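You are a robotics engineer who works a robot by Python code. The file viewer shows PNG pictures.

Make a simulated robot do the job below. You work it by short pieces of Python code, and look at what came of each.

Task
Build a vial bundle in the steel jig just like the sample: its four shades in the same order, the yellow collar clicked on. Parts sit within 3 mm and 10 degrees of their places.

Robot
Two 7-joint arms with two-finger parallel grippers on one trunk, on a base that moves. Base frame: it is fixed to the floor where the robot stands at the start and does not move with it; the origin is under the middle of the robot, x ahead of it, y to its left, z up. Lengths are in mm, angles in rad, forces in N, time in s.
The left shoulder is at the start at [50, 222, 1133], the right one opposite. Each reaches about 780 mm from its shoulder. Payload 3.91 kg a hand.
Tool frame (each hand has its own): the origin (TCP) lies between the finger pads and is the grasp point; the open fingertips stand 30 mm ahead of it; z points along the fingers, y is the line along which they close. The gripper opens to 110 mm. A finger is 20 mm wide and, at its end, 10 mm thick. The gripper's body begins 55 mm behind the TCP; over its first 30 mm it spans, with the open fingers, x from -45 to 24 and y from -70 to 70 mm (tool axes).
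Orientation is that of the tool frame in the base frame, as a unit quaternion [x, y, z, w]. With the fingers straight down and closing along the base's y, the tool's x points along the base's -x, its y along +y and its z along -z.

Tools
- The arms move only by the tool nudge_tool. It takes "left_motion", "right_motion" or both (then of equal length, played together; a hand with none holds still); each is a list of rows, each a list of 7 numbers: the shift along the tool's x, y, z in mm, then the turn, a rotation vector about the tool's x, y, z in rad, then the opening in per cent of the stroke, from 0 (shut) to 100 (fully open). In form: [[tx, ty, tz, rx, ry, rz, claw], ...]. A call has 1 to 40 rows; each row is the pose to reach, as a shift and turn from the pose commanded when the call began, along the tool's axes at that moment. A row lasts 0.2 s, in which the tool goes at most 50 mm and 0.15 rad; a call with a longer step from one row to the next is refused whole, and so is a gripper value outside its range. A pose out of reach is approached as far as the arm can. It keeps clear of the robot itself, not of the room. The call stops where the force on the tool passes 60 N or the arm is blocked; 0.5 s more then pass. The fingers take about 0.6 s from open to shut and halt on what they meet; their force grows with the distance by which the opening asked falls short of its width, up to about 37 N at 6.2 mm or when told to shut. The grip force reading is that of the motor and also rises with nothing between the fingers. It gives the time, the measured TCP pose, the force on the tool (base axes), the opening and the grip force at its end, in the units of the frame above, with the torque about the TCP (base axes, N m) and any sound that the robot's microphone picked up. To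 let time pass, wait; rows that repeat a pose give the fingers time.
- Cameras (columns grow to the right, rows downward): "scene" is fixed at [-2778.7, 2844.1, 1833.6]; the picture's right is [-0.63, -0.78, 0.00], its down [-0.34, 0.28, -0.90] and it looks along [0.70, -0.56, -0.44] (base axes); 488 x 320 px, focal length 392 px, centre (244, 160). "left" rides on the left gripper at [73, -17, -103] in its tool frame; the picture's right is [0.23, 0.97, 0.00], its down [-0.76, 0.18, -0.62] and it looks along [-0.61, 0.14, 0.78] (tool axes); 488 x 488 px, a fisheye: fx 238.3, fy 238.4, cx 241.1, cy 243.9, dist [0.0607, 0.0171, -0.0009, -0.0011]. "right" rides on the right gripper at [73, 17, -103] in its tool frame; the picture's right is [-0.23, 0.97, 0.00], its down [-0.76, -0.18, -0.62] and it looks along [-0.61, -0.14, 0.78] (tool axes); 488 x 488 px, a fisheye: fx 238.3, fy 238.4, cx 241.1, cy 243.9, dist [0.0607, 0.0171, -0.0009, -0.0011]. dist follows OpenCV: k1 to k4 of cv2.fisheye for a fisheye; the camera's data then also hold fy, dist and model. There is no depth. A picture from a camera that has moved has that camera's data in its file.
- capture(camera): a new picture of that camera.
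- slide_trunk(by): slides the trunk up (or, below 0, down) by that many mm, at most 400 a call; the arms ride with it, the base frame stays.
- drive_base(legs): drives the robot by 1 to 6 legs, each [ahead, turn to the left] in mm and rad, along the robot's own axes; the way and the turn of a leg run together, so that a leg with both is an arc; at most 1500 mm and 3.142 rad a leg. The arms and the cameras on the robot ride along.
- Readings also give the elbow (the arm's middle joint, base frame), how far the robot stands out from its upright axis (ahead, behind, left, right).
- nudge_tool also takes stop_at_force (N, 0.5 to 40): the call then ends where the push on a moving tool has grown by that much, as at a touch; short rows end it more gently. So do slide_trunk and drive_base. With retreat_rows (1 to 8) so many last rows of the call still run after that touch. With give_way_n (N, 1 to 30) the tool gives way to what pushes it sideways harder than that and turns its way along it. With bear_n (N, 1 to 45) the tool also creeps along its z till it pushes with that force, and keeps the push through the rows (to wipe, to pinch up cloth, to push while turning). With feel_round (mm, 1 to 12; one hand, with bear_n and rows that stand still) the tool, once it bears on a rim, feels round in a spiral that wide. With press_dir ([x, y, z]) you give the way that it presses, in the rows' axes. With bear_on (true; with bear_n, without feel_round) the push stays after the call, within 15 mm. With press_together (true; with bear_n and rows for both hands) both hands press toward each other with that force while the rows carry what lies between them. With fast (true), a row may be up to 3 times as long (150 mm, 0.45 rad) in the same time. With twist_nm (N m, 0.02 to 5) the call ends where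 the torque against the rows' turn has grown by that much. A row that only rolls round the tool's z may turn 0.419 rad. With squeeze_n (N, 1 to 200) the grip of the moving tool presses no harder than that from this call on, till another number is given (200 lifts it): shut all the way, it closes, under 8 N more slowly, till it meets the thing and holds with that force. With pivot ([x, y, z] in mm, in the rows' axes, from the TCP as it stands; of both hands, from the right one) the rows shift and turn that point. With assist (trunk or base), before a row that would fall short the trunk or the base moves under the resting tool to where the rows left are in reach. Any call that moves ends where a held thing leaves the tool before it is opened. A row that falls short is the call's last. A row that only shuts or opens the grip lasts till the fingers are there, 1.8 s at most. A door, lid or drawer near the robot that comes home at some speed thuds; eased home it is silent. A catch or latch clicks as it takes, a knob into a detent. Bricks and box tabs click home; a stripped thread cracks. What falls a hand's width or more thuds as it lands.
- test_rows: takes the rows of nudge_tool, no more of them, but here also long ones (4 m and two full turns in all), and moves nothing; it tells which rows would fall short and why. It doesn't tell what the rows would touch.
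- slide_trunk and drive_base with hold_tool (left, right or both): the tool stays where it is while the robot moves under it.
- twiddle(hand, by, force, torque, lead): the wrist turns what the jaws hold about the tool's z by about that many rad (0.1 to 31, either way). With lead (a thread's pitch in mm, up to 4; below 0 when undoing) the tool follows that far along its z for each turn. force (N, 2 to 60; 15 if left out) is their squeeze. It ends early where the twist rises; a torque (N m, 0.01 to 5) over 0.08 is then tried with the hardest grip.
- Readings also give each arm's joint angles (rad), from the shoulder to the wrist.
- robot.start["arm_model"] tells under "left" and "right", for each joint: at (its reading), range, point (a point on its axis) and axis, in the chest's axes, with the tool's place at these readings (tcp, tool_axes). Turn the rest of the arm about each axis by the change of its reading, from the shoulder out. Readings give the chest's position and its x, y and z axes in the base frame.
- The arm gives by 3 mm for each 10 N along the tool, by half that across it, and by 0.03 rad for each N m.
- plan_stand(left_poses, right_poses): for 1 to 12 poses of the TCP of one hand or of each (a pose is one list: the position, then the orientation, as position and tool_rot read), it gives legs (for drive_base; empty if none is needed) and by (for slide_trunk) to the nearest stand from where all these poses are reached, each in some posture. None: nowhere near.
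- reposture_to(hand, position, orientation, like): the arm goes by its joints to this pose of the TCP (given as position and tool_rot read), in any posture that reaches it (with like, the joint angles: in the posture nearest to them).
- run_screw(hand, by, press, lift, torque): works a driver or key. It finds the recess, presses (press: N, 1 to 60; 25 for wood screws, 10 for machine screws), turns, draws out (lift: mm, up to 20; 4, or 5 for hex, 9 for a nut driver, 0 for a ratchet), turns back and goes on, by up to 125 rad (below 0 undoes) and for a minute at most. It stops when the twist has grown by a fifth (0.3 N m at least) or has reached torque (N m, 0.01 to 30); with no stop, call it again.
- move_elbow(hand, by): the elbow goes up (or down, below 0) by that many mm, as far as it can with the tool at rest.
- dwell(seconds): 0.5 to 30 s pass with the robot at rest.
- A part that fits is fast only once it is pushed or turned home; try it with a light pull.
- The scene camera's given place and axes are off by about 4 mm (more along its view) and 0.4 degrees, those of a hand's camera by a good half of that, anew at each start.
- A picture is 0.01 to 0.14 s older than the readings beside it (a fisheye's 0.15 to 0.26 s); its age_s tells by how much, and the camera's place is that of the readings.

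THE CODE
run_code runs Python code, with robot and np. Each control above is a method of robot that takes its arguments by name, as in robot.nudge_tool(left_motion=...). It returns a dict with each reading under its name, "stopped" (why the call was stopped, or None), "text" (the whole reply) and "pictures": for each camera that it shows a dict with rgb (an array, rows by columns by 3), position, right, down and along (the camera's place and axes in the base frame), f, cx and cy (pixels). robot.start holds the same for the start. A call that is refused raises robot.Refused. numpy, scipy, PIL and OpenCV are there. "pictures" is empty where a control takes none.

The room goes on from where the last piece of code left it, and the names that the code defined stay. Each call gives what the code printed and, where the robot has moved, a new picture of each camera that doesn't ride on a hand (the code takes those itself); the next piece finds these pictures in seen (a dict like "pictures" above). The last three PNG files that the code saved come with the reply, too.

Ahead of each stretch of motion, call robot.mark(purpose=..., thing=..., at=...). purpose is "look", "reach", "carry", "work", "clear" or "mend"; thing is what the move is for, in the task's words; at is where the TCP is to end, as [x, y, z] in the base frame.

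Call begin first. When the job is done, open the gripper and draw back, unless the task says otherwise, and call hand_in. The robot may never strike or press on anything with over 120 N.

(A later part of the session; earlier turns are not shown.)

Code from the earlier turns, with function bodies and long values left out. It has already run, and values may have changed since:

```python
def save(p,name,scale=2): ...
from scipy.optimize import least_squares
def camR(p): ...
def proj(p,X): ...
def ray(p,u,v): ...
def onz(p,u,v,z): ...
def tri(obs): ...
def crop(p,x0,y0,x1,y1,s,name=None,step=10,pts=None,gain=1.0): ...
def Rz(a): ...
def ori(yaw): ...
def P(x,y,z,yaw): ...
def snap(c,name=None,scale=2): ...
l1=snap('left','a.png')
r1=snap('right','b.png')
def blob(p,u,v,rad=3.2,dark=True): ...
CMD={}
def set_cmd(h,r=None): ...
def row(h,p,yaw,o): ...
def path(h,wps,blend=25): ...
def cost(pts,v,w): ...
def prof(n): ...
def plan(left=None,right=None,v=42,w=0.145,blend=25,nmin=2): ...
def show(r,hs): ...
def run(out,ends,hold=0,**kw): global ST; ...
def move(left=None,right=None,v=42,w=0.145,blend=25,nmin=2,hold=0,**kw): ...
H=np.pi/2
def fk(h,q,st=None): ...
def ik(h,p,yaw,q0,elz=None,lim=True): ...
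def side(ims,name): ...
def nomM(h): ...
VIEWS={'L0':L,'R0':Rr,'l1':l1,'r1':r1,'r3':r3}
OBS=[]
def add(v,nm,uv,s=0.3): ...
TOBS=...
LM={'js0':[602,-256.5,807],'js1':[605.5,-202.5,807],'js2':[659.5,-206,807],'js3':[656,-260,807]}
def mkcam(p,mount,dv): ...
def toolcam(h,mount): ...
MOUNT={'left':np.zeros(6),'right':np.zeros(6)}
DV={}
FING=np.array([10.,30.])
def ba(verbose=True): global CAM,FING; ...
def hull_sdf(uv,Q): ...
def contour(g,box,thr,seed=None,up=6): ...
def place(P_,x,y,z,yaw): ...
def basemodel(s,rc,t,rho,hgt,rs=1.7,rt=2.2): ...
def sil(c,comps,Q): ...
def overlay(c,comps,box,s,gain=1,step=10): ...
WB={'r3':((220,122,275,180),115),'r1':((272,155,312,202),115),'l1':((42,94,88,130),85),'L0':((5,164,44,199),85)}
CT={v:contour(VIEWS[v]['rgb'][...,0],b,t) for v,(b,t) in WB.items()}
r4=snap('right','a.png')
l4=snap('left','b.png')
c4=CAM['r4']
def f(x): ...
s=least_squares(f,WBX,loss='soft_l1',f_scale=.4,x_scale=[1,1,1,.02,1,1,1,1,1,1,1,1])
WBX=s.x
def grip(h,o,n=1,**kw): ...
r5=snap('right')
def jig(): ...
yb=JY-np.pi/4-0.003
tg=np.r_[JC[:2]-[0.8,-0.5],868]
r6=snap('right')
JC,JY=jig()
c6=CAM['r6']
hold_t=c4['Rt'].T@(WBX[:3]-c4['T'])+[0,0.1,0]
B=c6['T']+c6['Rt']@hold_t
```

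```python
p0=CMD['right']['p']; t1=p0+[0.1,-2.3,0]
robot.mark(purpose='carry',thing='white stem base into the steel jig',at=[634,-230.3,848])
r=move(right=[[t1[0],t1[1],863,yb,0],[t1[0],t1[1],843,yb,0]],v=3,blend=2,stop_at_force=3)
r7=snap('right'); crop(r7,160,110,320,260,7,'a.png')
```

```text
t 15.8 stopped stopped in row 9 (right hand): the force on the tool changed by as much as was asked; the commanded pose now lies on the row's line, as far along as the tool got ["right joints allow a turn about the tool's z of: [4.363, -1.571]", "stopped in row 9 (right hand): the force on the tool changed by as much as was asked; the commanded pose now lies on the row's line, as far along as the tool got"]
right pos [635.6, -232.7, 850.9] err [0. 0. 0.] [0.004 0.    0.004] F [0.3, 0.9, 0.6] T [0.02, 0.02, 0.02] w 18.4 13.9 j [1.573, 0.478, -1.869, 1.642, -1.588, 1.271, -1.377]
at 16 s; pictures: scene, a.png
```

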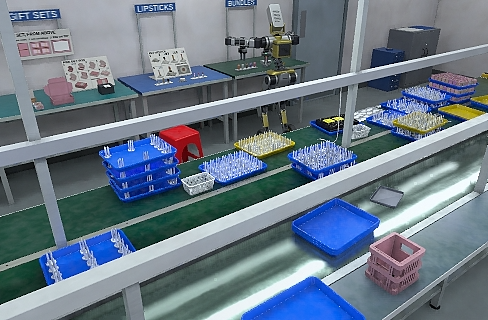

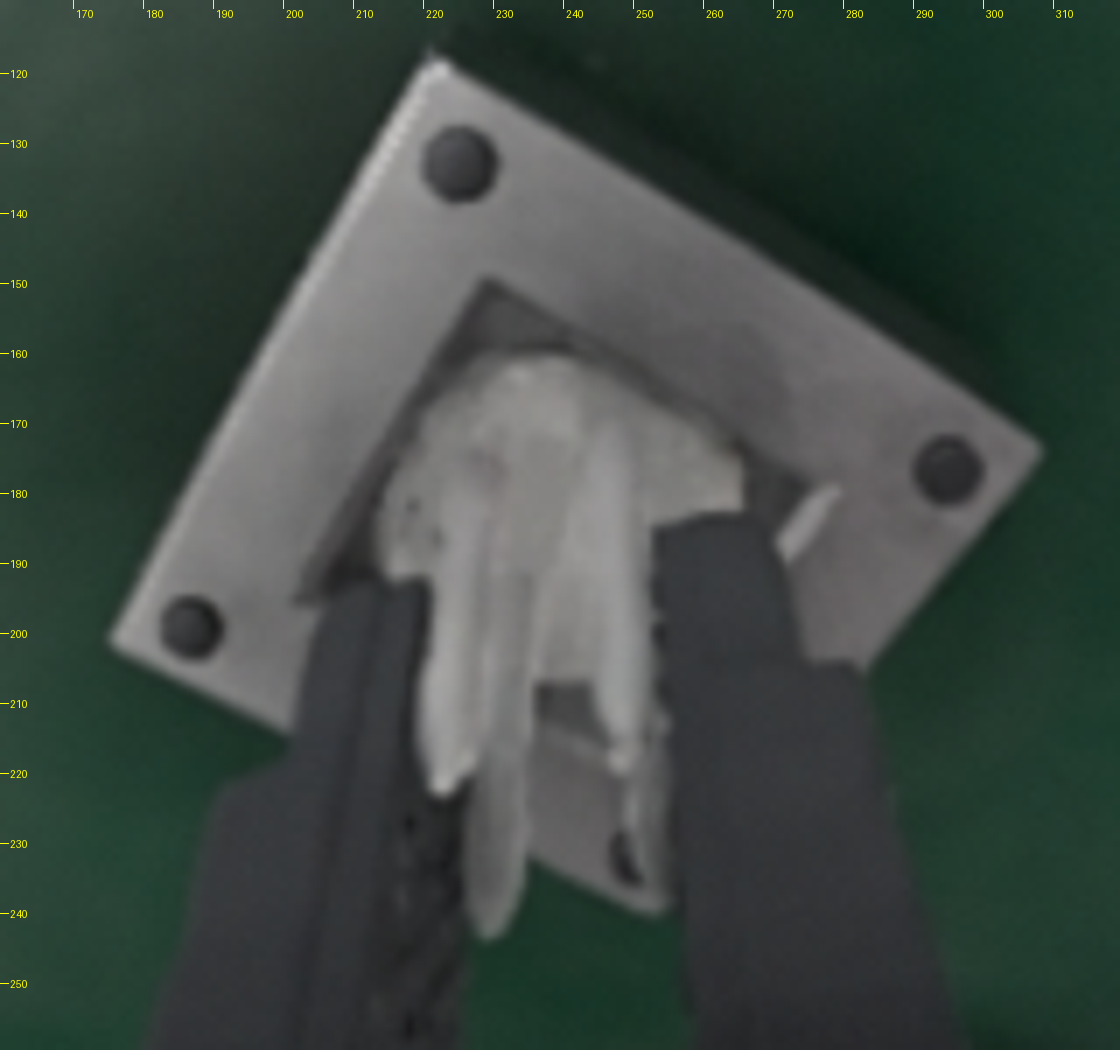

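```python
VIEWS['r7']=r7
for i,x in enumerate([(186.8,199.3),(225.3,133),(295,176.6)]): add('r7','js%d'%i,blob(r7,*x,rad=7),0.25)
ba(False); JC,JY=jig(); print(JC,JY,MOUNT['right'])
c7=CAM['r7']; c4=CAM['r4'];print('T',c7['T'],CAM['r6']['T'],c4['T'])
s=least_squares(f,WBX,loss='soft_l1',f_scale=.4,x_scale=[1,1,1,.02,1,1,1,1,1,1,1,1]); WBX=s.x; print(WBX)
hold_t=c4['Rt'].T@(WBX[:3]-c4['T']); print(hold_t)
B=c7['T']+c7['Rt']@hold_t; print(B)
for nm,a in dict(outer=[(180,193,174.7,201),(222.5,117.7,221.7,117),(300.5,167.7,309,174)],inner=[(203.7,187.5,201,196),(229.7,146,229.3,149),(274.3,172.3,279.7,179)]).items():
    print(nm,[tri([(CAM['r6'],*x[:2]),(c7,*x[2:]),(CAM['r3'],*y)])[0].round(1) for x,y in zip(a,[(289,61.3),(331,3.5),(384.3,52)] if nm=='outer' else [(311,58),(334.6,25.5),(366,52.5)])])
print([onz(c4,438.5,41.3,z).round(1) for z in (800,799,798)],[onz(c4,427.5,44.5,z).round(1) for z in (794,792,790,788,786)])
side([crop(r6,200,140,280,250,7,gain=1.1),crop(r7,200,140,280,250,7,gain=1.3)],'a.png')
```

```text
[ 634.534 -230.69   803.127] -0.06156015117313955 [-3.488  0.243  1.81   0.005 -0.003 -0.003]
T [ 635.257 -231.881  850.561] [ 634.712 -228.47   869.578] [ 606.504 -361.656  837.388]
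[ 605.928 -361.679  780.056   -0.047   34.372   11.461    1.474    9.737   56.83     2.119    2.423   -0.079]
[ 0.201 -0.236 57.334]
[ 634.932 -231.61   793.228]
outer [array([ 597.8, -262.4,  801.7]), array([ 602.4, -194.4,  802.6]), array([ 670.3, -198.8,  802.4])]
inner [array([ 613.3, -248.7,  803.3]), array([ 615.8, -210. ,  803.1]), array([ 654.8, -211.9,  803. ])]
[array([ 653.5, -212.7,  800. ]), array([ 654.1, -212. ,  799. ]), array([ 654.7, -211.4,  798. ])] [array([ 652.2, -216.3,  794. ]), array([ 653.2, -215.2,  792. ]), array([ 654.3, -214. ,  790. ]), array([ 655.4, -212.9,  788. ]), array([ 656.5, -211.8,  786. ])]
at 16 s; pictures: a.png
```

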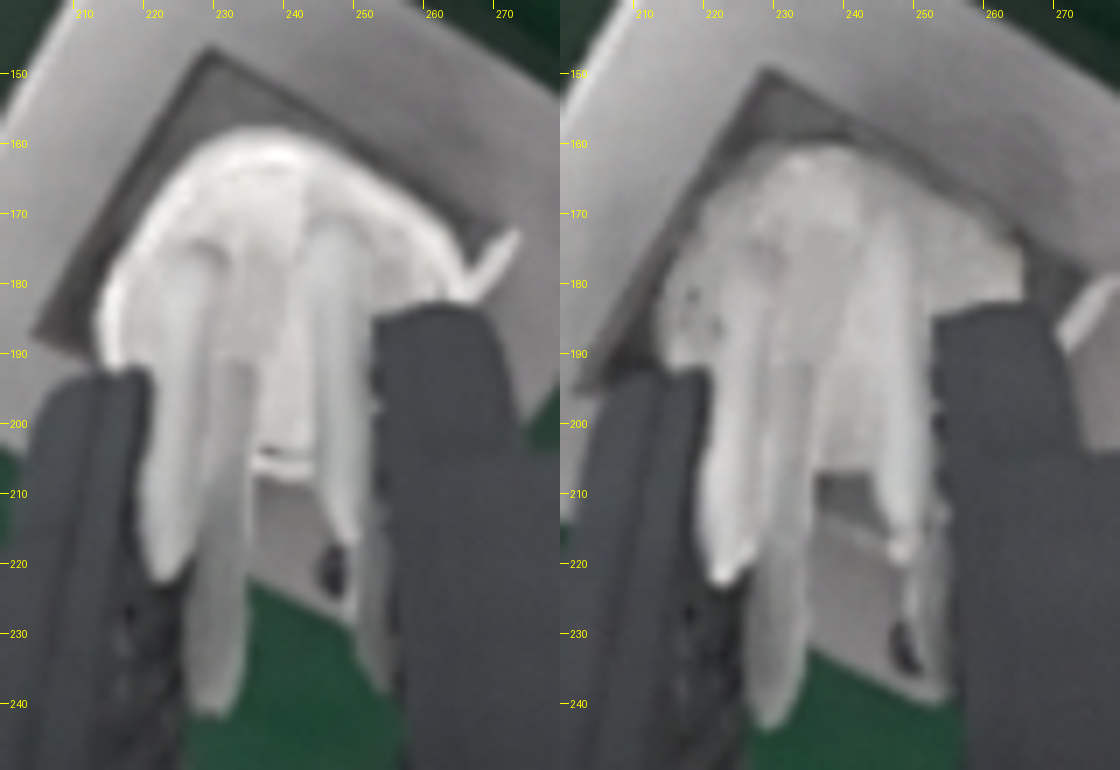

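```python
side([crop(l4,195,140,260,255,9,gain=1.8,step=5),crop(l4,235,5,300,135,8,gain=1.8,step=5)],'a.png')
crop(l1,310,125,385,162,15,'b.png',gain=1.4,step=5)
crop(l1,205,115,315,152,11,'c.png',gain=1.4,step=5)
```

```text
at 16 s; pictures: a.png, b.png, c.png
```

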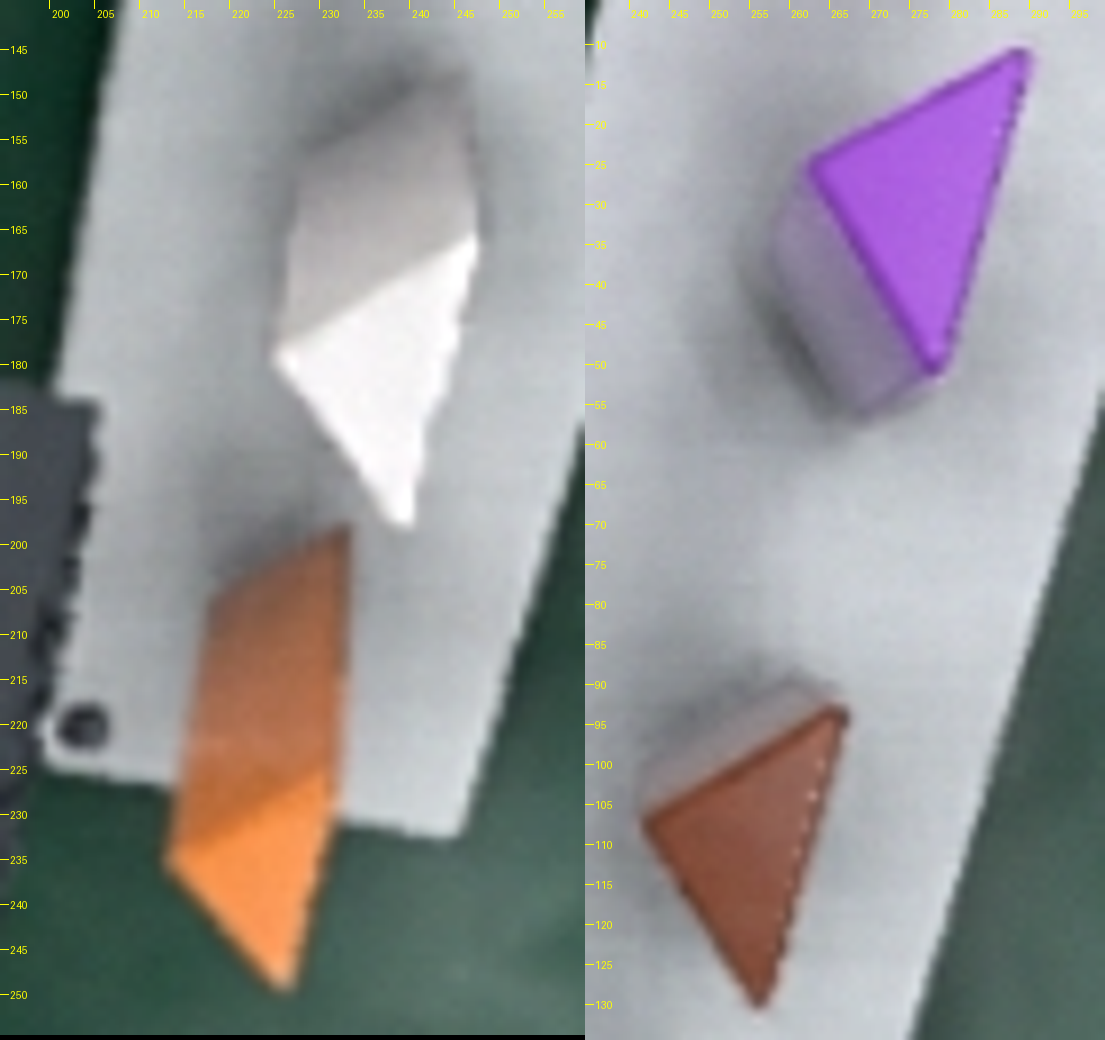

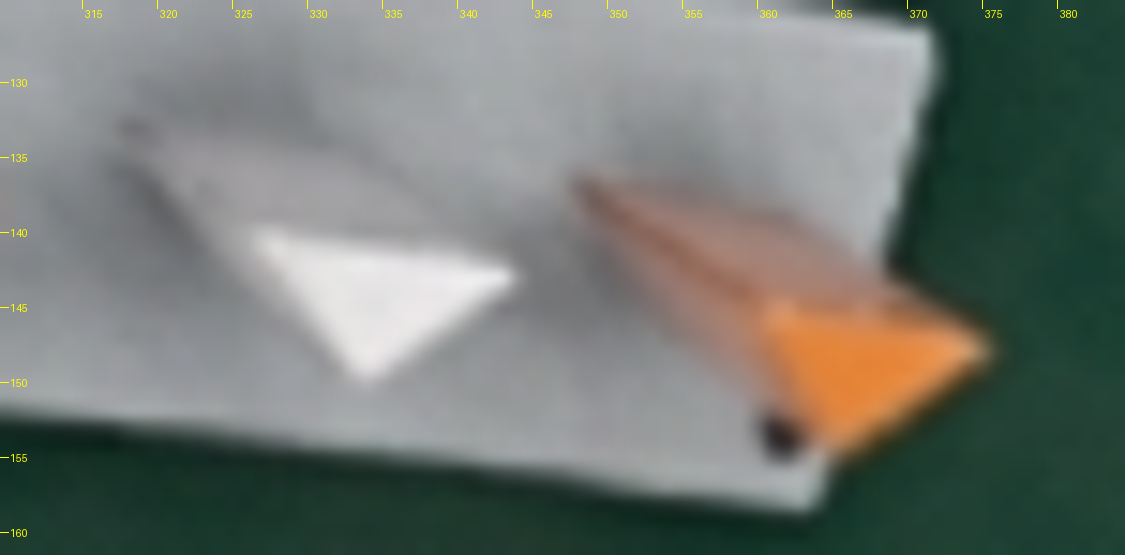

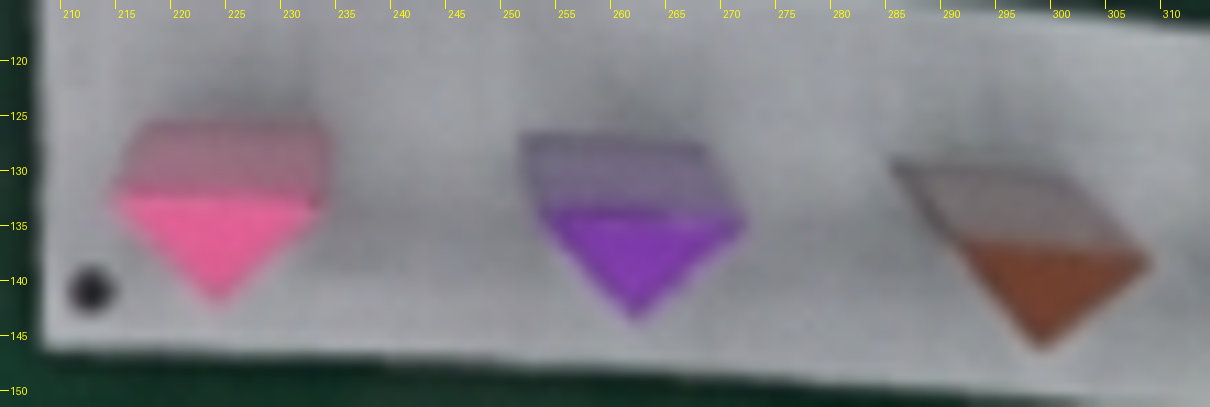

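```python
VIEWS['l4']=l4
def addlm(nm,d,s=0.5):
    for v,uv in d.items(): add(v,nm,uv,s*(1.6 if v in('L0','R0') else 1))
    if nm not in LM:
        LM[nm]=tri([(CAM[v] if v in CAM else mkcam(VIEWS[v],MOUNT[VIEWS[v]['cam']],np.zeros(6)),*uv) for v,uv in d.items()])[0]
addlm('rs1',{'l4':blob(l4,203.8,220.2,4),'l1':(361.7,153.6)},0.35)
addlm('rs0',{'r1':blob(r1,432.3,167.3,2.8),'l1':blob(l1,212.8,141,3.2)},0.3)
addlm('rk2',{'l4':(198.6,224.7),'l1':(364,158.8)})
addlm('rk1',{'l4':(245.5,232.8),'l1':(372.3,126.3),'L0':(258.2,239),'R0':(457.7,233.5)})
addlm('whR',{'l4':(247.5,165.3),'l1':(325.8,139.8),'L0':(207.5,254)})
addlm('whL',{'l4':(239.5,198.7),'l1':(344.3,142.9),'L0':(222.5,256.7),'R0':(445,260.3)})
addlm('whA',{'l4':(224.4,178.8),'l1':(333.9,150.2),'L0':(213.3,261.5),'R0':(438,266.7)})
addlm('orR',{'l4':(231,224.5),'l1':(360,144.7),'L0':(234.7,260.5),'R0':(451.7,258.5)})
addlm('orL',{'l4':(226.3,250.3),'l1':(376,148),'L0':(248.8,263),'R0':(463,257)})
addlm('orA',{'l4':(212.3,235.2),'l1':(365.3,155.5),'L0':(240.3,267),'R0':(456,263)})
addlm('puR',{'l4':(290,10.2),'l1':(253.3,133.2),'L0':(152.7,241.8)})
addlm('puL',{'l4':(278.5,52),'l1':(272.8,134.8),'L0':(166.8,245.2)})
addlm('puA',{'l4':(261.7,25),'l1':(262.3,144.2),'L0':(159.3,249.3)})
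addlm('brR',{'l4':(267.5,92.5),'l1':(291.2,136.2),'L0':(180.3,248)})
addlm('brL',{'l4':(256.5,131),'l1':(309.5,138.3),'L0':(194.7,251)})
addlm('brA',{'l4':(241.2,107),'l1':(299.2,146.8),'L0':(186.7,255.5)})
addlm('orRb',{'l4':(233.3,197.5),'l1':(347.3,136.2),'L0':(235.6,244),'R0':(441.2,244)})
ba()
```

```text
cost 51.60669871526346 n 182 fing [ 9.925 29.702]
left [-1.797  1.159  3.033] [-2.829  0.9    0.029] sd [0.405 0.372 0.627] [1.761 2.023 1.579]
right [-3.273  0.052  1.594] [ 4.235 -3.395 -4.78 ] sd [0.388 0.354 0.641] [1.766 2.074 1.621]
left rms 0.25 max 0.37 [ 0.2  0.1  0.2  0.3 -0.4  0.1 -0.4  0.1] 
right rms 0.36 max 0.6 [ 0.2 -0.3  0.4  0.4 -0.1  0.4 -0.6 -0.2] 
L0 rms 0.37 max 1.26 [ 0.144 -0.103  0.621] [-0.  -0.2  0.1]
R0 rms 0.45 max 1.81 [-0.249 -0.407  0.386] [ 0.1 -0.1  0.2]
l1 rms 0.29 max 0.83 [-0.1    0.379 -0.094] [ 0.7  0.2 -0.3]
r1 rms 0.13 max 0.32 [-0.275 -0.036 -0.207] [-0.5  1.4  0.6]
r3 rms 0.1 max 0.17 [ 0.674 -0.299 -0.042] [-0.7 -1.  -0.6]
r4 rms 0.11 max 0.15 [-0.344  0.135 -0.087] [-0.1  0.2  0.4]
r6 rms 0.25 max 0.42 [ 0.455 -0.182  1.451] [-0.2 -0.3 -0.1]
r7 rms 0.06 max 0.11 [-0.394  1.066 -0.37 ] [ 0.4  0.1 -0.1]
l4 rms 0.15 max 0.42 [ 0.137 -0.738 -0.1  ] [-0.2 -0.2  0.2]
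js0 [ 605.81 -255.58  803.23]
js1 [ 609.25 -201.74  803.23]
js2 [ 662.76 -205.05  803.23]
js3 [ 659.83 -258.89  803.23]
rs1 [708.26 159.8  789.38]
rs0 [ 692.07 -105.41  788.7 ]
rk2 [712.55 157.53 803.44]
rk1 [657.85 171.06 787.29]
whR [675.81  69.46 842.07]
whL [677.34  98.56 842.81]
whA [691.43  83.05 843.33]
orR [680.15 125.66 841.27]
orL [680.83 153.68 843.81]
orA [695.44 138.55 843.19]
puR [668.9  -40.43 842.75]
puL [670.65 -12.33 843.66]
puA [684.32 -26.92 844.19]
brR [672.2   15.03 842.95]
brL [674.29  42.84 842.3 ]
brA [687.74  27.91 843.74]
orRb [679.26 125.56 790.07]
at 16 s; pictures: none, as the robot has not moved
```

```python
cc=[tri([(CAM['r3'],*a),(CAM['r1'],*b),(CAM['l1'],*c_)]) for a,b,c_ in [((189.3,233.5),(213.2,202),(14.3,118.8)),((214.8,245),(223.7,220.3),(19.7,138.2))]]
print(cc)
q=np.array([onz(CAM['r3'],u,v,791) for u,v in [(189.3,233.5),(201.5,211.5),(229,225.3),(214.8,245)]]); print(q,q.mean(0))
COL=q.mean(0); d=q[3]+q[2]-q[0]-q[1]; e=q[1]+q[2]-q[0]-q[3]; CY=(np.arctan2(d[1],d[0])+np.arctan2(-e[0],e[1]))/2; print(CY)
# commanded pose after the touch: on the row's line
CMD['right']['p']=np.array([t1[0],t1[1],850.9])
robot.mark(purpose='clear',thing='white stem base',at=[634,-231,905])
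r=grip('right',30)
VY=-0.060
gp=np.array([684.0,83.5,862])
robot.mark(purpose='reach',thing='white vial (left hand), yellow collar (right hand)',at=gp.tolist())
p0=CMD['right']['p']
r=move(right=[[p0[0],p0[1],925,yb,30],[COL[0],COL[1],880,CY,62]],left=[[gp[0]-0.8,gp[1],885,VY+H,30],[gp[0]-0.8,gp[1],gp[2],VY+H,28]],blend=25,hold=1)
l5=snap('left'); r8=snap('right','b.png'); crop(l5,180,130,300,260,8,'a.png',gain=1.6)
```

```text
[(array([ 591.744, -502.032,  786.961]), [array([ 0.4, -0.6]), array([-0.2, -0. ]), array([-0.4,  0.1])]), (array([ 631.999, -503.686,  788.383]), [array([ 0.6, -0.2]), array([-0.1, -0.3]), array([-0.3,  0. ])])]
[[ 591.195 -500.059  791.   ]
 [ 593.193 -459.588  791.   ]
 [ 633.906 -462.643  791.   ]
 [ 630.73  -502.279  791.   ]] [ 612.256 -481.142  791.   ]
-0.06506544835219658
t 16.5 stopped None ["right joints allow a turn about the tool's z of: [4.363, -1.571]"]
right pos [635.6, -232.8, 850.9] err [ 1.69  -0.611  0.   ] [0.004 0.    0.004] F [-0.9, 0.1, 0.4] T [0.03, 0.0, -0.02] w 33.4 0.0 j [1.573, 0.478, -1.869, 1.642, -1.588, 1.271, -1.377]
t 19.7 stopped None ["left joints allow a turn about the tool's z of: [2.618, -3.316]", "right joints allow a turn about the tool's z of: [5.76, -0.175]"]
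left pos [683.4, 81.1, 860.2] err [ 0.2 -2.4 -1.8] [ 0.     0.003 -0.004] F [1.1, 0.1, -0.5] T [0.04, 0.0, 0.0] w 31.3 0.1 j [1.48, 0.908, -1.733, 1.876, -1.695, 1.367, -0.398]
right pos [611.4, -481.0, 880.3] err [-0.856  0.142  0.3  ] [ 0.     0.004 -0.005] F [0.7, -0.2, 0.3] T [0.0, -0.07, -0.03] w 67.9 0.1 j [1.597, 0.981, -1.817, 1.478, -1.534, 1.351, -2.829]
at 20 s; pictures: scene, b.png, a.png
```

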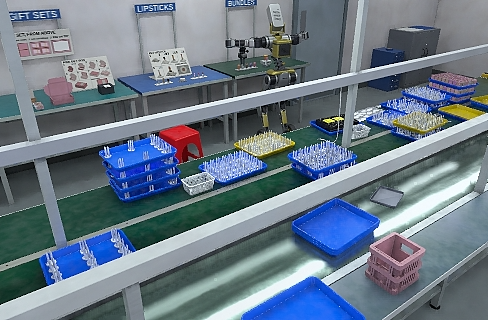

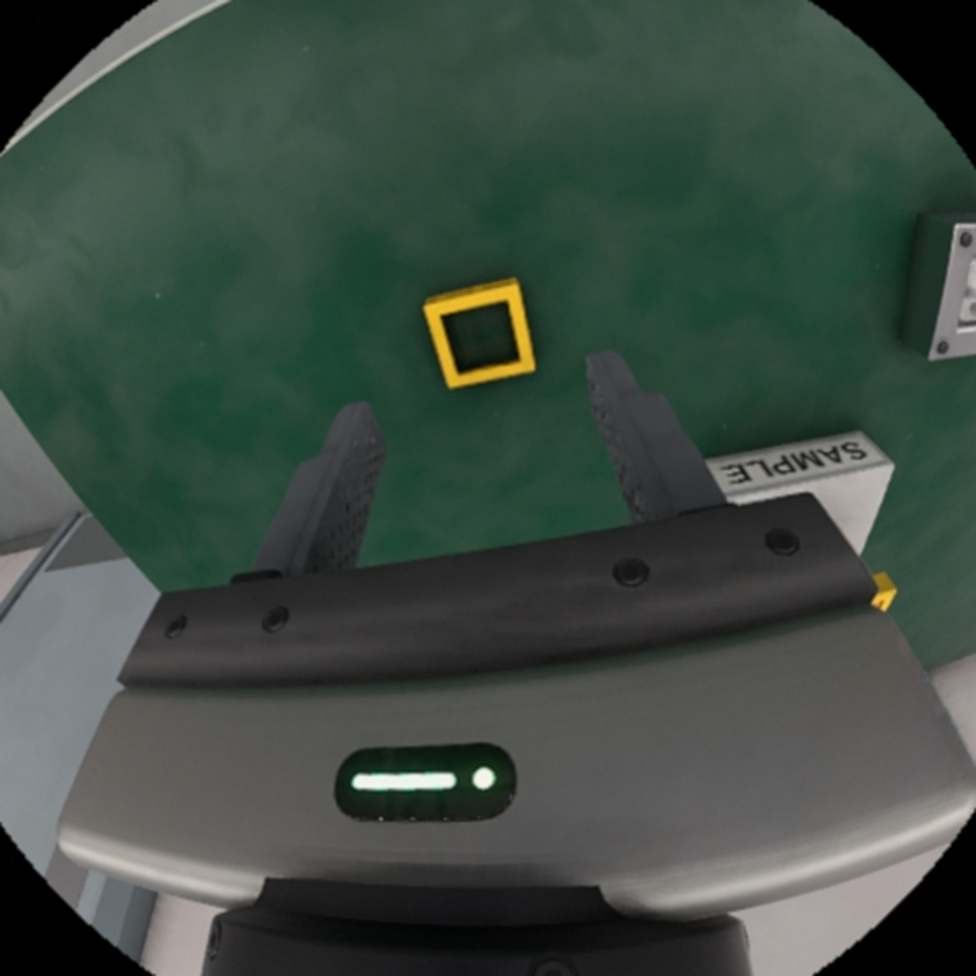

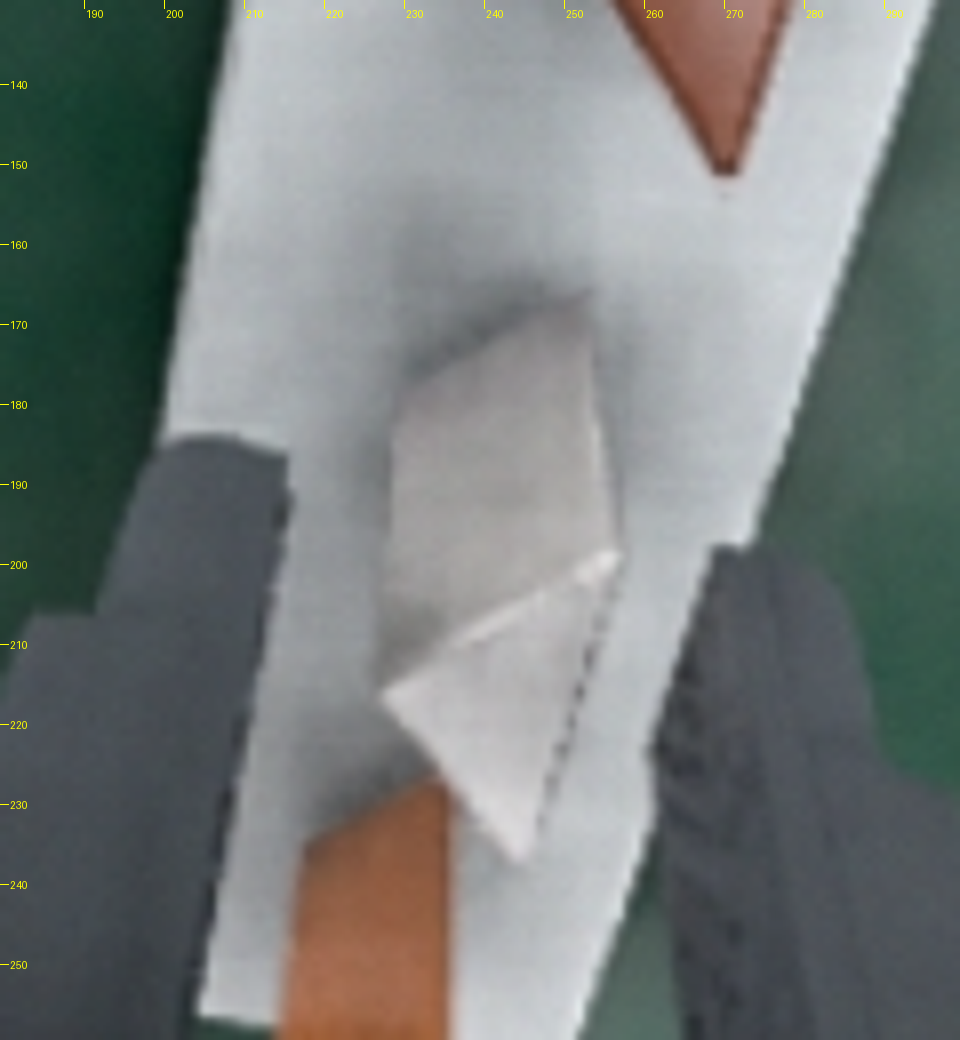

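```python
OBS[:]=[o for o in OBS if o[1]!='rk2']
VIEWS['l5']=l5
add('l5','whR',(257,198),0.5); add('l5','whL',(244.7,238.2),0.5); add('l5','whA',(226.7,216.3),0.5); add('l5','brL',(270.2,152),0.7); add('l5','orRb',(236,225.3),0.8)
TOBS['left']+=[((1,-1),(216,186.3),31.3),((1,1),(268.5,197.5),31.3)]
ba(False); print(MOUNT['left'],DV['l5'],FING)
c5=CAM['l5']; print(c5['T'])
for k in ('whR','whL','whA'): print(k,LM[k],c5['Rt'].T@(LM[k]-c5['T']))
crop(l5,130,0,330,300,3,'a.png',gain=1.5)
```

```text
[-2.003  1.288  3.297 -0.002  0.001  0.   ] [ 0.199  0.514  0.24   0.     0.    -0.   ] [ 9.87  29.687]
[683.599  81.614 860.44 ]
whR [675.654  68.889 842.159] [13.207  7.066 18.299]
whL [677.339  98.287 841.537] [-16.237   7.253  18.926]
whA [690.889  82.232 844.059] [-1.078 -7.284 16.36 ]
at 20 s; pictures: a.png
```

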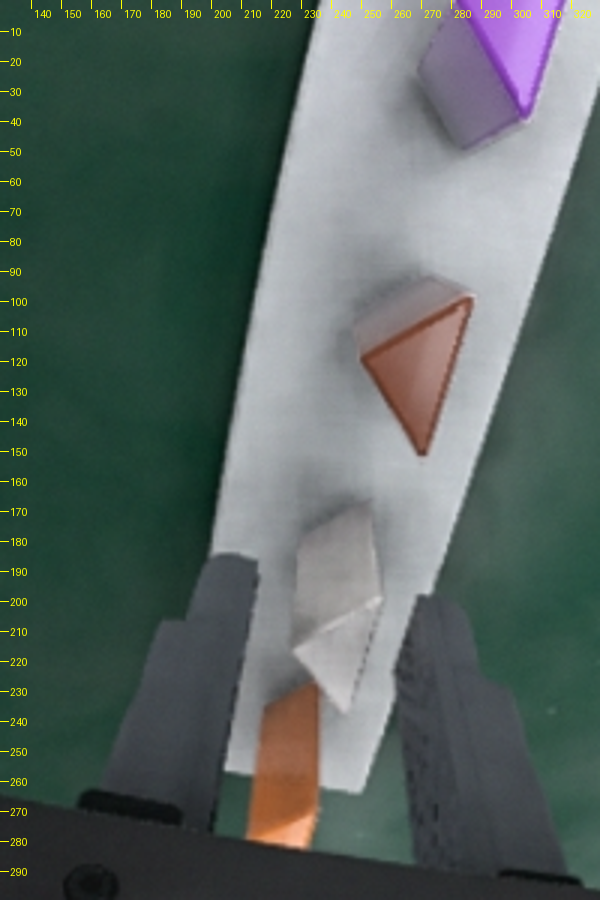

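```python
robot.mark(purpose='reach',thing='white vial',at=gp.tolist())
r=grip('left',0,squeeze_n=22)
l6=snap('left'); crop(l6,195,150,285,255,10,'a.png',gain=1.6,step=5)
crop(r8,205,132,275,200,15,'b.png',step=5)
```

```text
t 20.9 stopped None ["left joints allow a turn about the tool's z of: [2.618, -3.316]"]
left pos [683.5, 81.1, 860.2] err [ 0.3 -2.4 -1.8] [ 0.     0.003 -0.004] F [0.0, 0.4, 1.3] T [0.01, 0.0, 0.02] w 15.3 21.9 j [1.48, 0.908, -1.733, 1.876, -1.695, 1.367, -0.398]
at 21 s; pictures: scene, a.png, b.png
```

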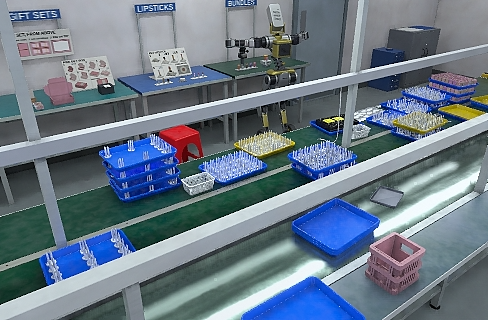

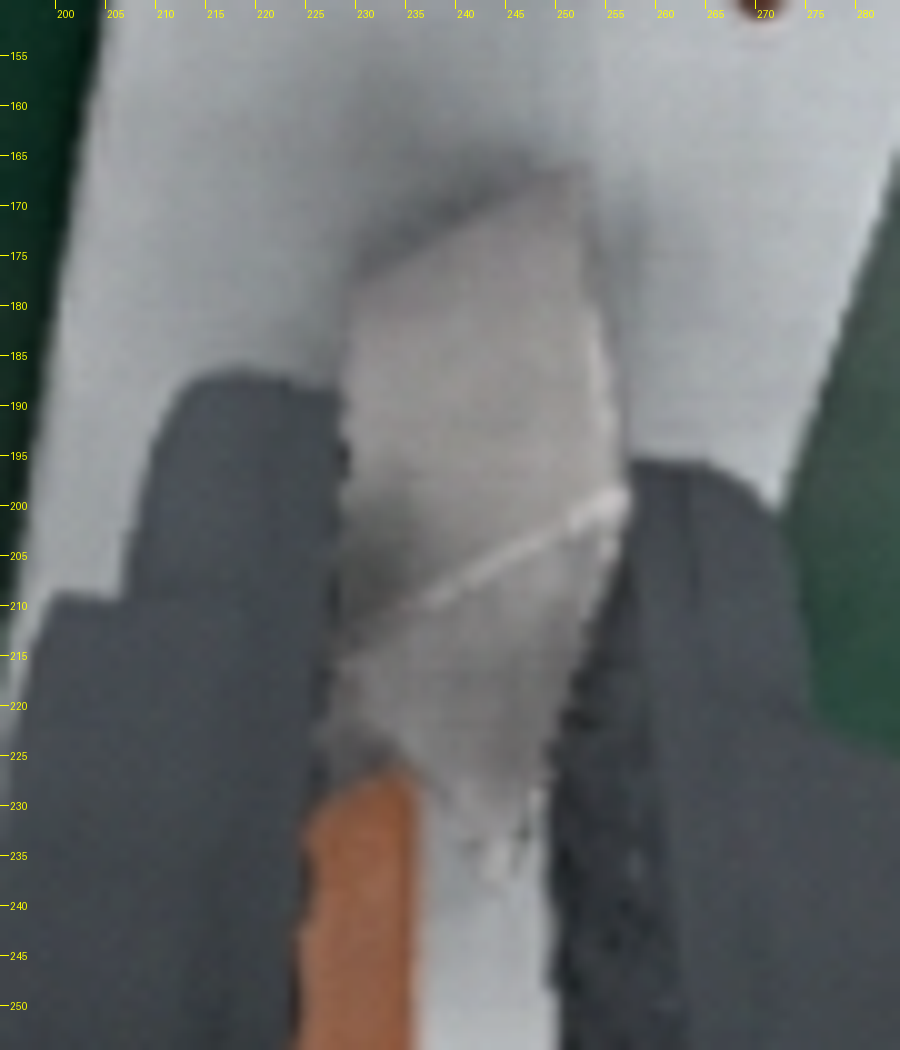

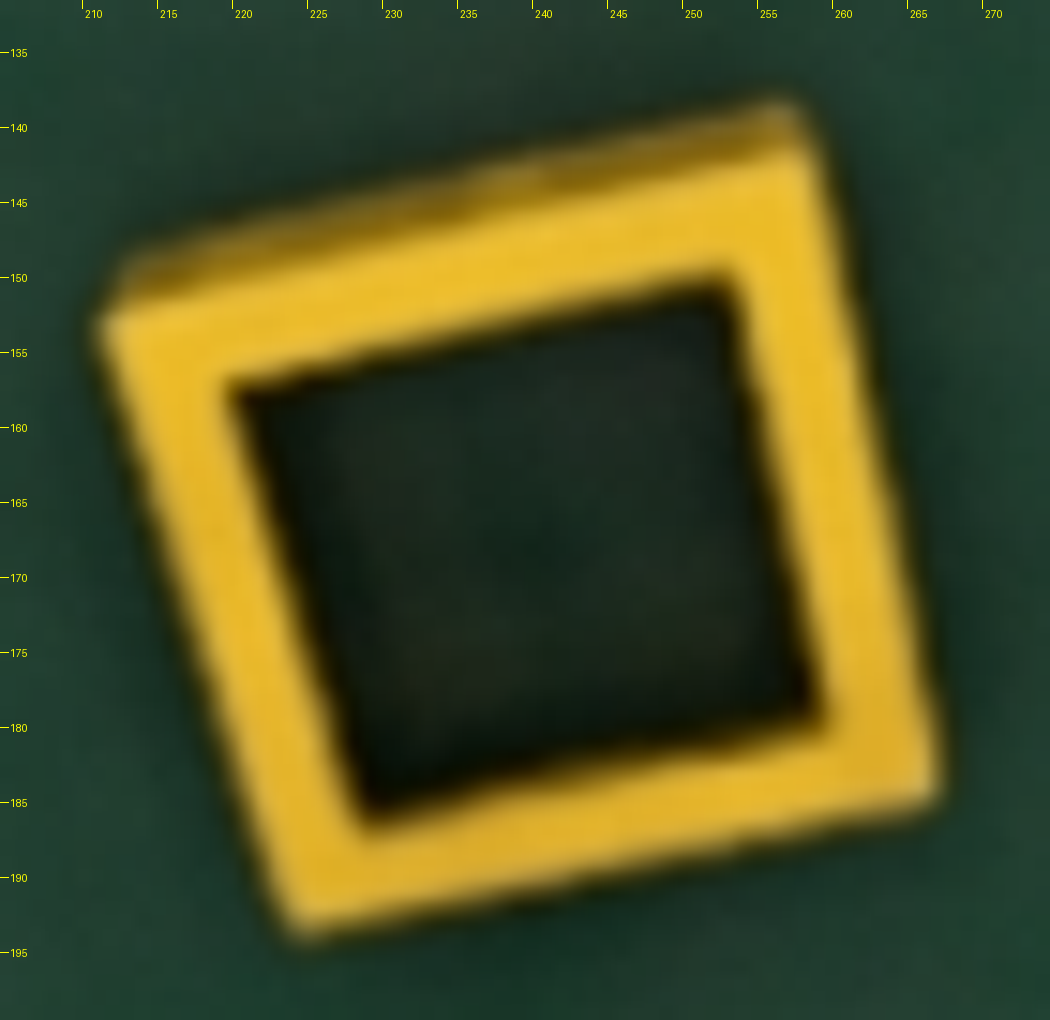

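```python
VIEWS['r8']=r8
add('r8','js0',blob(r8,482.7,119.5,4),0.7); add('r8','js3',blob(r8,471,173.7,3.7),0.7)
addlm('co0',{'r8':(210.3,152.7),'r3':(189.3,233.5),'r1':(213.2,202),'l1':(14.3,118.8)})
addlm('co1',{'r8':(258.7,141.3),'r3':(201.5,211.5),'r1':(235,193.8)})
addlm('co2',{'r8':(267.6,185.3),'r3':(229,225.3),'r1':(244,212.8)})
addlm('co3',{'r8':(223.7,194.4),'r3':(214.8,245),'r1':(223.7,220.3),'l1':(19.7,138.2)})
ba(False); c8=CAM['r8']
q=np.array([LM['co%d'%i] for i in range(4)]); print(q,q.mean(0),np.linalg.norm(q-np.roll(q,1,0),axis=1)); COL=q.mean(0)
qi=np.array([onz(c8,u,v,COL[2]) for u,v in [(219.2,156.7),(253.5,149),(260,180.7),(228.6,187.8)]]); print(qi,qi.mean(0),np.linalg.norm(qi-np.roll(qi,1,0),axis=1))
print([onz(c8,257.3,138,z) for z in (780,778,776)],[onz(CAM['r3'],228.7,219.3,z) for z in (780,778,776)])
print(jig())
```

```text
Traceback (most recent call last):
  File "code31", line 3, in <module>
    add('r8','js0',blob(r8,482.7,119.5,4),0.7); add('r8','js3',blob(r8,471,173.7,3.7),0.7)
                   ~~~~^^^^^^^^^^^^^^^^^^
  File "code8", line 10, in blob
    ys,xs=np.mgrid[y0-R_:y0+R_+1,x0-R_:x0+R_+1]; a=g[ys,xs]; d=np.hypot(xs-u,ys-v)
                                                   ~^^^^^^^
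IndexError: index 488 is out of bounds for axis 1 with size 488
at 21 s; pictures: none, as the robot has not moved
```

```python
add('r8','js3',blob(r8,471,173.7,3.7),0.7)
addlm('co0',{'r8':(210.3,152.7),'r3':(189.3,233.5),'r1':(213.2,202),'l1':(14.3,118.8)})
addlm('co1',{'r8':(258.7,141.3),'r3':(201.5,211.5),'r1':(235,193.8)})
addlm('co2',{'r8':(267.6,185.3),'r3':(229,225.3),'r1':(244,212.8)})
addlm('co3',{'r8':(223.7,194.4),'r3':(214.8,245),'r1':(223.7,220.3),'l1':(19.7,138.2)})
ba(False); c8=CAM['r8']
q=np.array([LM['co%d'%i] for i in range(4)]); print(q,q.mean(0),np.linalg.norm(q-np.roll(q,1,0),axis=1)); COL=q.mean(0)
qi=np.array([onz(c8,u,v,COL[2]) for u,v in [(219.2,156.7),(253.5,149),(260,180.7),(228.6,187.8)]]); print(qi,qi.mean(0),np.linalg.norm(qi-np.roll(qi,1,0),axis=1))
print([onz(c8,257.3,138,z) for z in (780,778,776)],[onz(CAM['r3'],228.7,219.3,z) for z in (780,778,776)])
print(jig())
```

```text
[[ 591.652 -501.362  788.336]
 [ 593.87  -460.603  789.299]
 [ 634.104 -463.316  789.572]
 [ 631.52  -503.167  789.363]] [ 612.787 -482.112  789.142] [39.921 40.83  40.326 39.935]
[[ 597.169 -495.316  789.142]
 [ 599.075 -466.471  789.142]
 [ 628.015 -468.615  789.142]
 [ 626.701 -496.905  789.142]] [ 612.74  -481.827  789.142] [29.574 28.908 29.02  28.321]
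[array([ 593.301, -461.178,  780.   ]), array([ 593.794, -461.198,  778.   ]), array([ 594.286, -461.218,  776.   ])] [array([ 632.136, -460.791,  780.   ]), array([ 632.622, -462.001,  778.   ]), array([ 633.108, -463.21 ,  776.   ])]
(array([ 634.235, -230.51 ,  803.56 ]), np.float64(-0.06044213192707573))
at 21 s; pictures: none, as the robot has not moved
```

```python
JC,JY=jig(); BC=np.array([634.5,-231.0])
def vial_tcp(k,offx,z,rho=7.9,bc=None,by=None):
    # k: 0 far,1 left,2 near,3 right ; returns TCP and yaw (tool +y points outward)
    bc=BC if bc is None else bc; by=JY if by is None else by
    a=by+k*H; yaw={0:by+3*H,1:by,2:by+H,3:by+2*H}[k]
    p=np.r_[bc+rho*np.array([np.cos(a),np.sin(a)]),z]-ori(yaw).apply([offx,0,0]); return p,yaw
LOFF=np.array([0.5,-1.4,0.0])
tp,ty=vial_tcp(0,-1.4,931); print(tp,ty,ori(ty).apply([0,1,0])); tp=tp-LOFF
p0=CMD['left']['p']; y0=CMD['left']['yaw']
robot.mark(purpose='carry',thing='white vial onto the far stem',at=[tp[0],tp[1],885])
out,ends=plan(left=[[p0[0],p0[1],948,y0,0],[tp[0],tp[1],948,ty,0],[tp[0],tp[1],tp[2],ty,0]],v=26,blend=[14,8])
print(len(out['left_motion'])); print(np.array(out['left_motion'])[:8]); print(robot.test_rows(**out)['text'])
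r=run(out,ends,hold=1)
l7=snap('left','b.png'); crop(l7,175,110,305,250,7,'a.png',gain=1.5)
```

```text
[ 642.47 -230.08  931.  ] 4.651946848457614 [ 0.998 -0.06   0.   ]
28
[[  0.      0.    -10.073   0.      0.     -0.      0.   ]
 [  0.      0.    -30.219   0.      0.     -0.      0.   ]
 [  0.      0.    -55.402   0.      0.     -0.      0.   ]
 [  1.83    0.131 -80.295   0.      0.     -0.018   0.   ]
 [ 15.868   1.133 -86.      0.      0.     -0.159   0.   ]
 [ 29.911   2.137 -86.      0.      0.     -0.299   0.   ]
 [ 43.954   3.14  -86.      0.      0.     -0.44    0.   ]
 [ 57.997   4.143 -86.      0.      0.     -0.58    0.   ]]
every row is in reach
t 27.0 stopped None ["left joints allow a turn about the tool's z of: [5.934, 0.0]"]
left pos [643.1, -231.1, 929.5] err [ 1.13 -2.42 -1.5 ] [ 0.003 -0.    -0.005] F [0.0, -0.2, 0.2] T [-0.01, 0.01, -0.03] w 15.3 22.0 j [1.613, -0.105, -1.686, 1.138, -1.482, 1.482, 2.991]
at 27 s; pictures: scene, b.png, a.png
```

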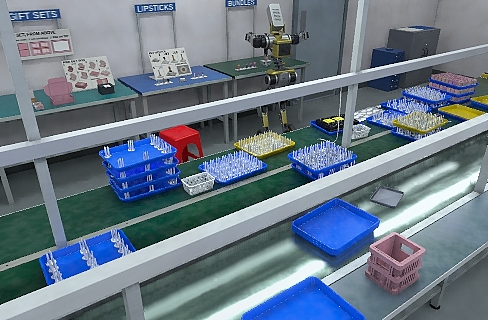

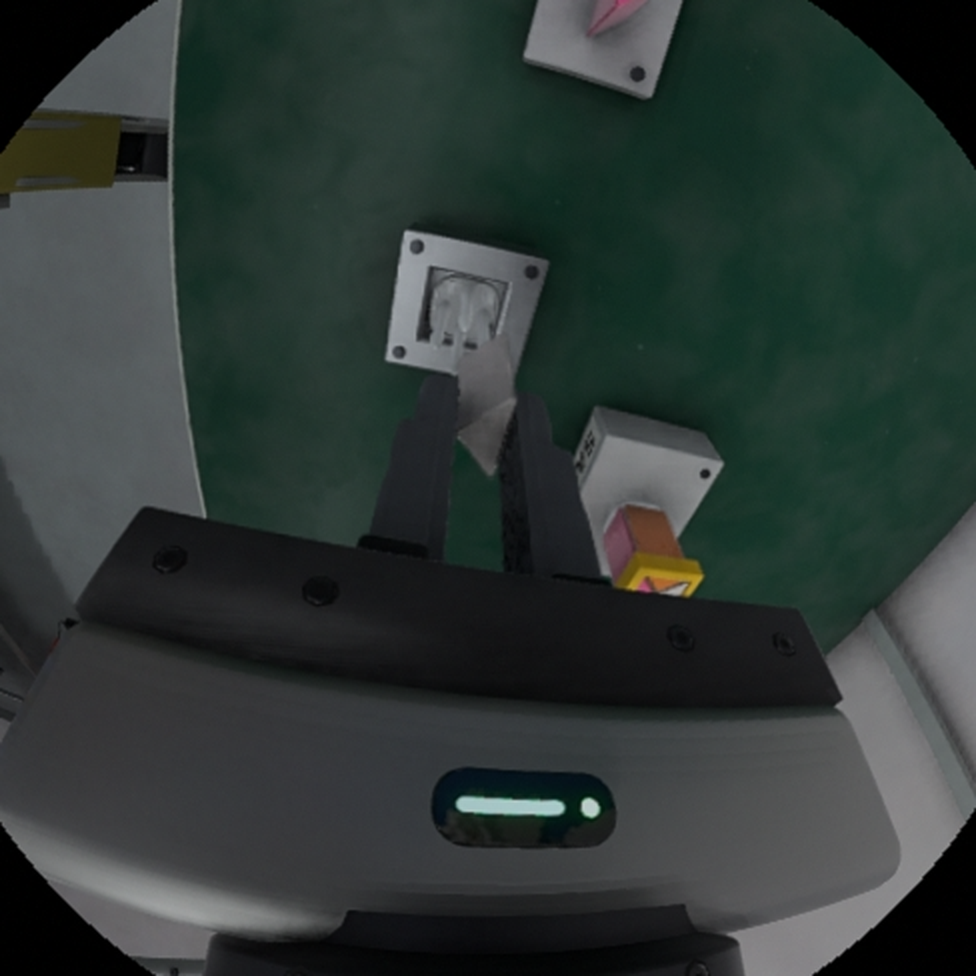

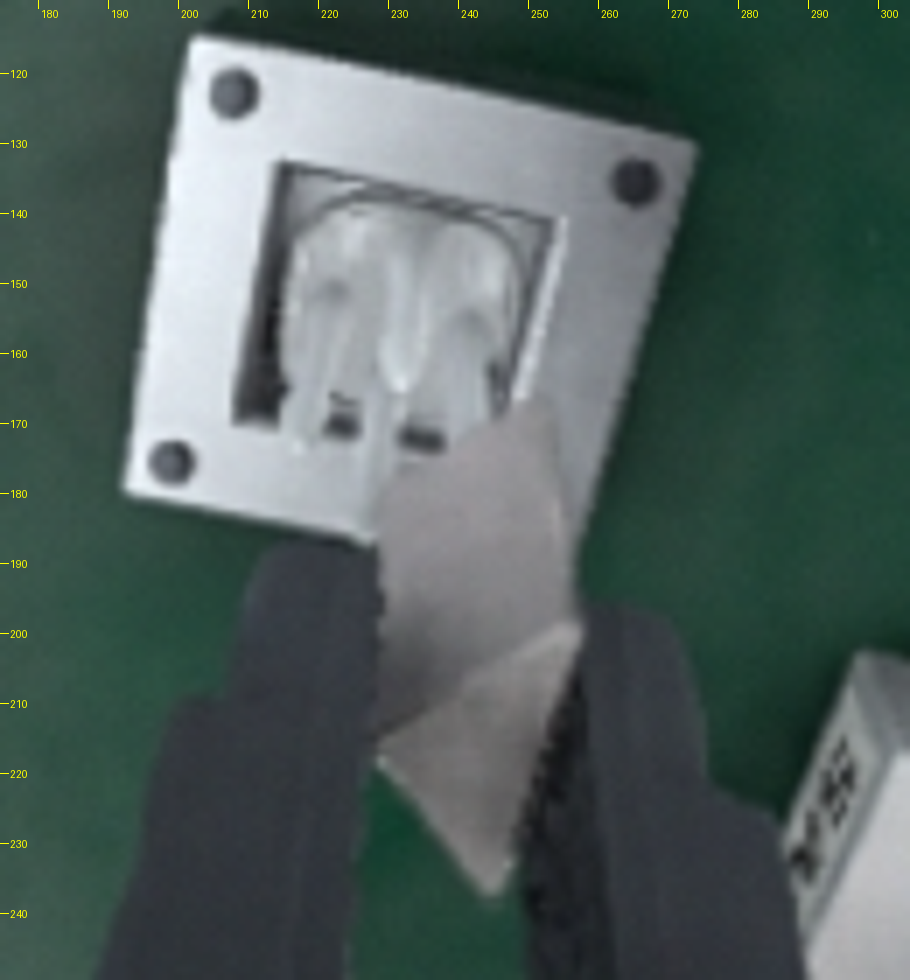

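```python
VIEWS['l7']=l7
for i,x in zip((1,2,0),[(208,122.8),(265.3,135.5),(199,175.5)]): add('l7','js%d'%i,blob(l7,*x,rad=5.2),0.25)
add('l7','rs0',blob(l7,318.7,37,5.5),0.35)
TOBS['left']+=[]
ba(False); JC,JY=jig(); c7=CAM['l7']; print(MOUNT['left'],DV['l7'],c7['T'],JC,JY)
def enh(p,box,s,lo,hi,pts=None,comps=None,step=5,ch=None):
    q=dict(p); a=p['rgb'].astype(float); q['rgb']=np.clip((a-lo)/(hi-lo)*255,0,255).astype(np.uint8)
    return overlay(q,comps,box,s,step=step) if comps else crop(q,*box,s,pts=pts,step=step)
def vialm(alt=15.0,ln=54.5,cut=0.6):
    # tool frame: hypotenuse at +y, apex at -y, z from 0 (top) to ln
    t=np.array([[alt-cut,alt/2],[alt-cut,alt/2-cut],[0.3,-alt/2+.3],[-0.3,-alt/2+.3],[-alt+cut,alt/2-cut],[-alt+cut,alt/2]])
    return np.c_[t,np.zeros(6)],np.c_[t,np.full(6,ln)]
top,bot=vialm(15.2)
vw=lambda c,P_,o: (c['Rt']@(P_+o).T).T+c['T']
comps=[place(P_,BC[0],BC[1],792.5,JY) for P_ in basemodel(*WBX[4:11])]+[vw(c7,top,[-1.4,0,17.7]),vw(c7,bot,[-1.4,0,17.7])]
side([enh(c7,(205,128,265,245),9,70,175),enh(c7,(205,128,265,245),9,70,175,comps=comps)],'a.png')
```

```text
[-1.903  1.397  3.33  -0.001  0.001 -0.   ] [-0.185  0.092 -0.166 -0.     0.     0.001] [ 642.915 -231.008  929.334] [ 634.382 -230.558  803.68 ] -0.06148664371392443
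at 27 s; pictures: a.png
```

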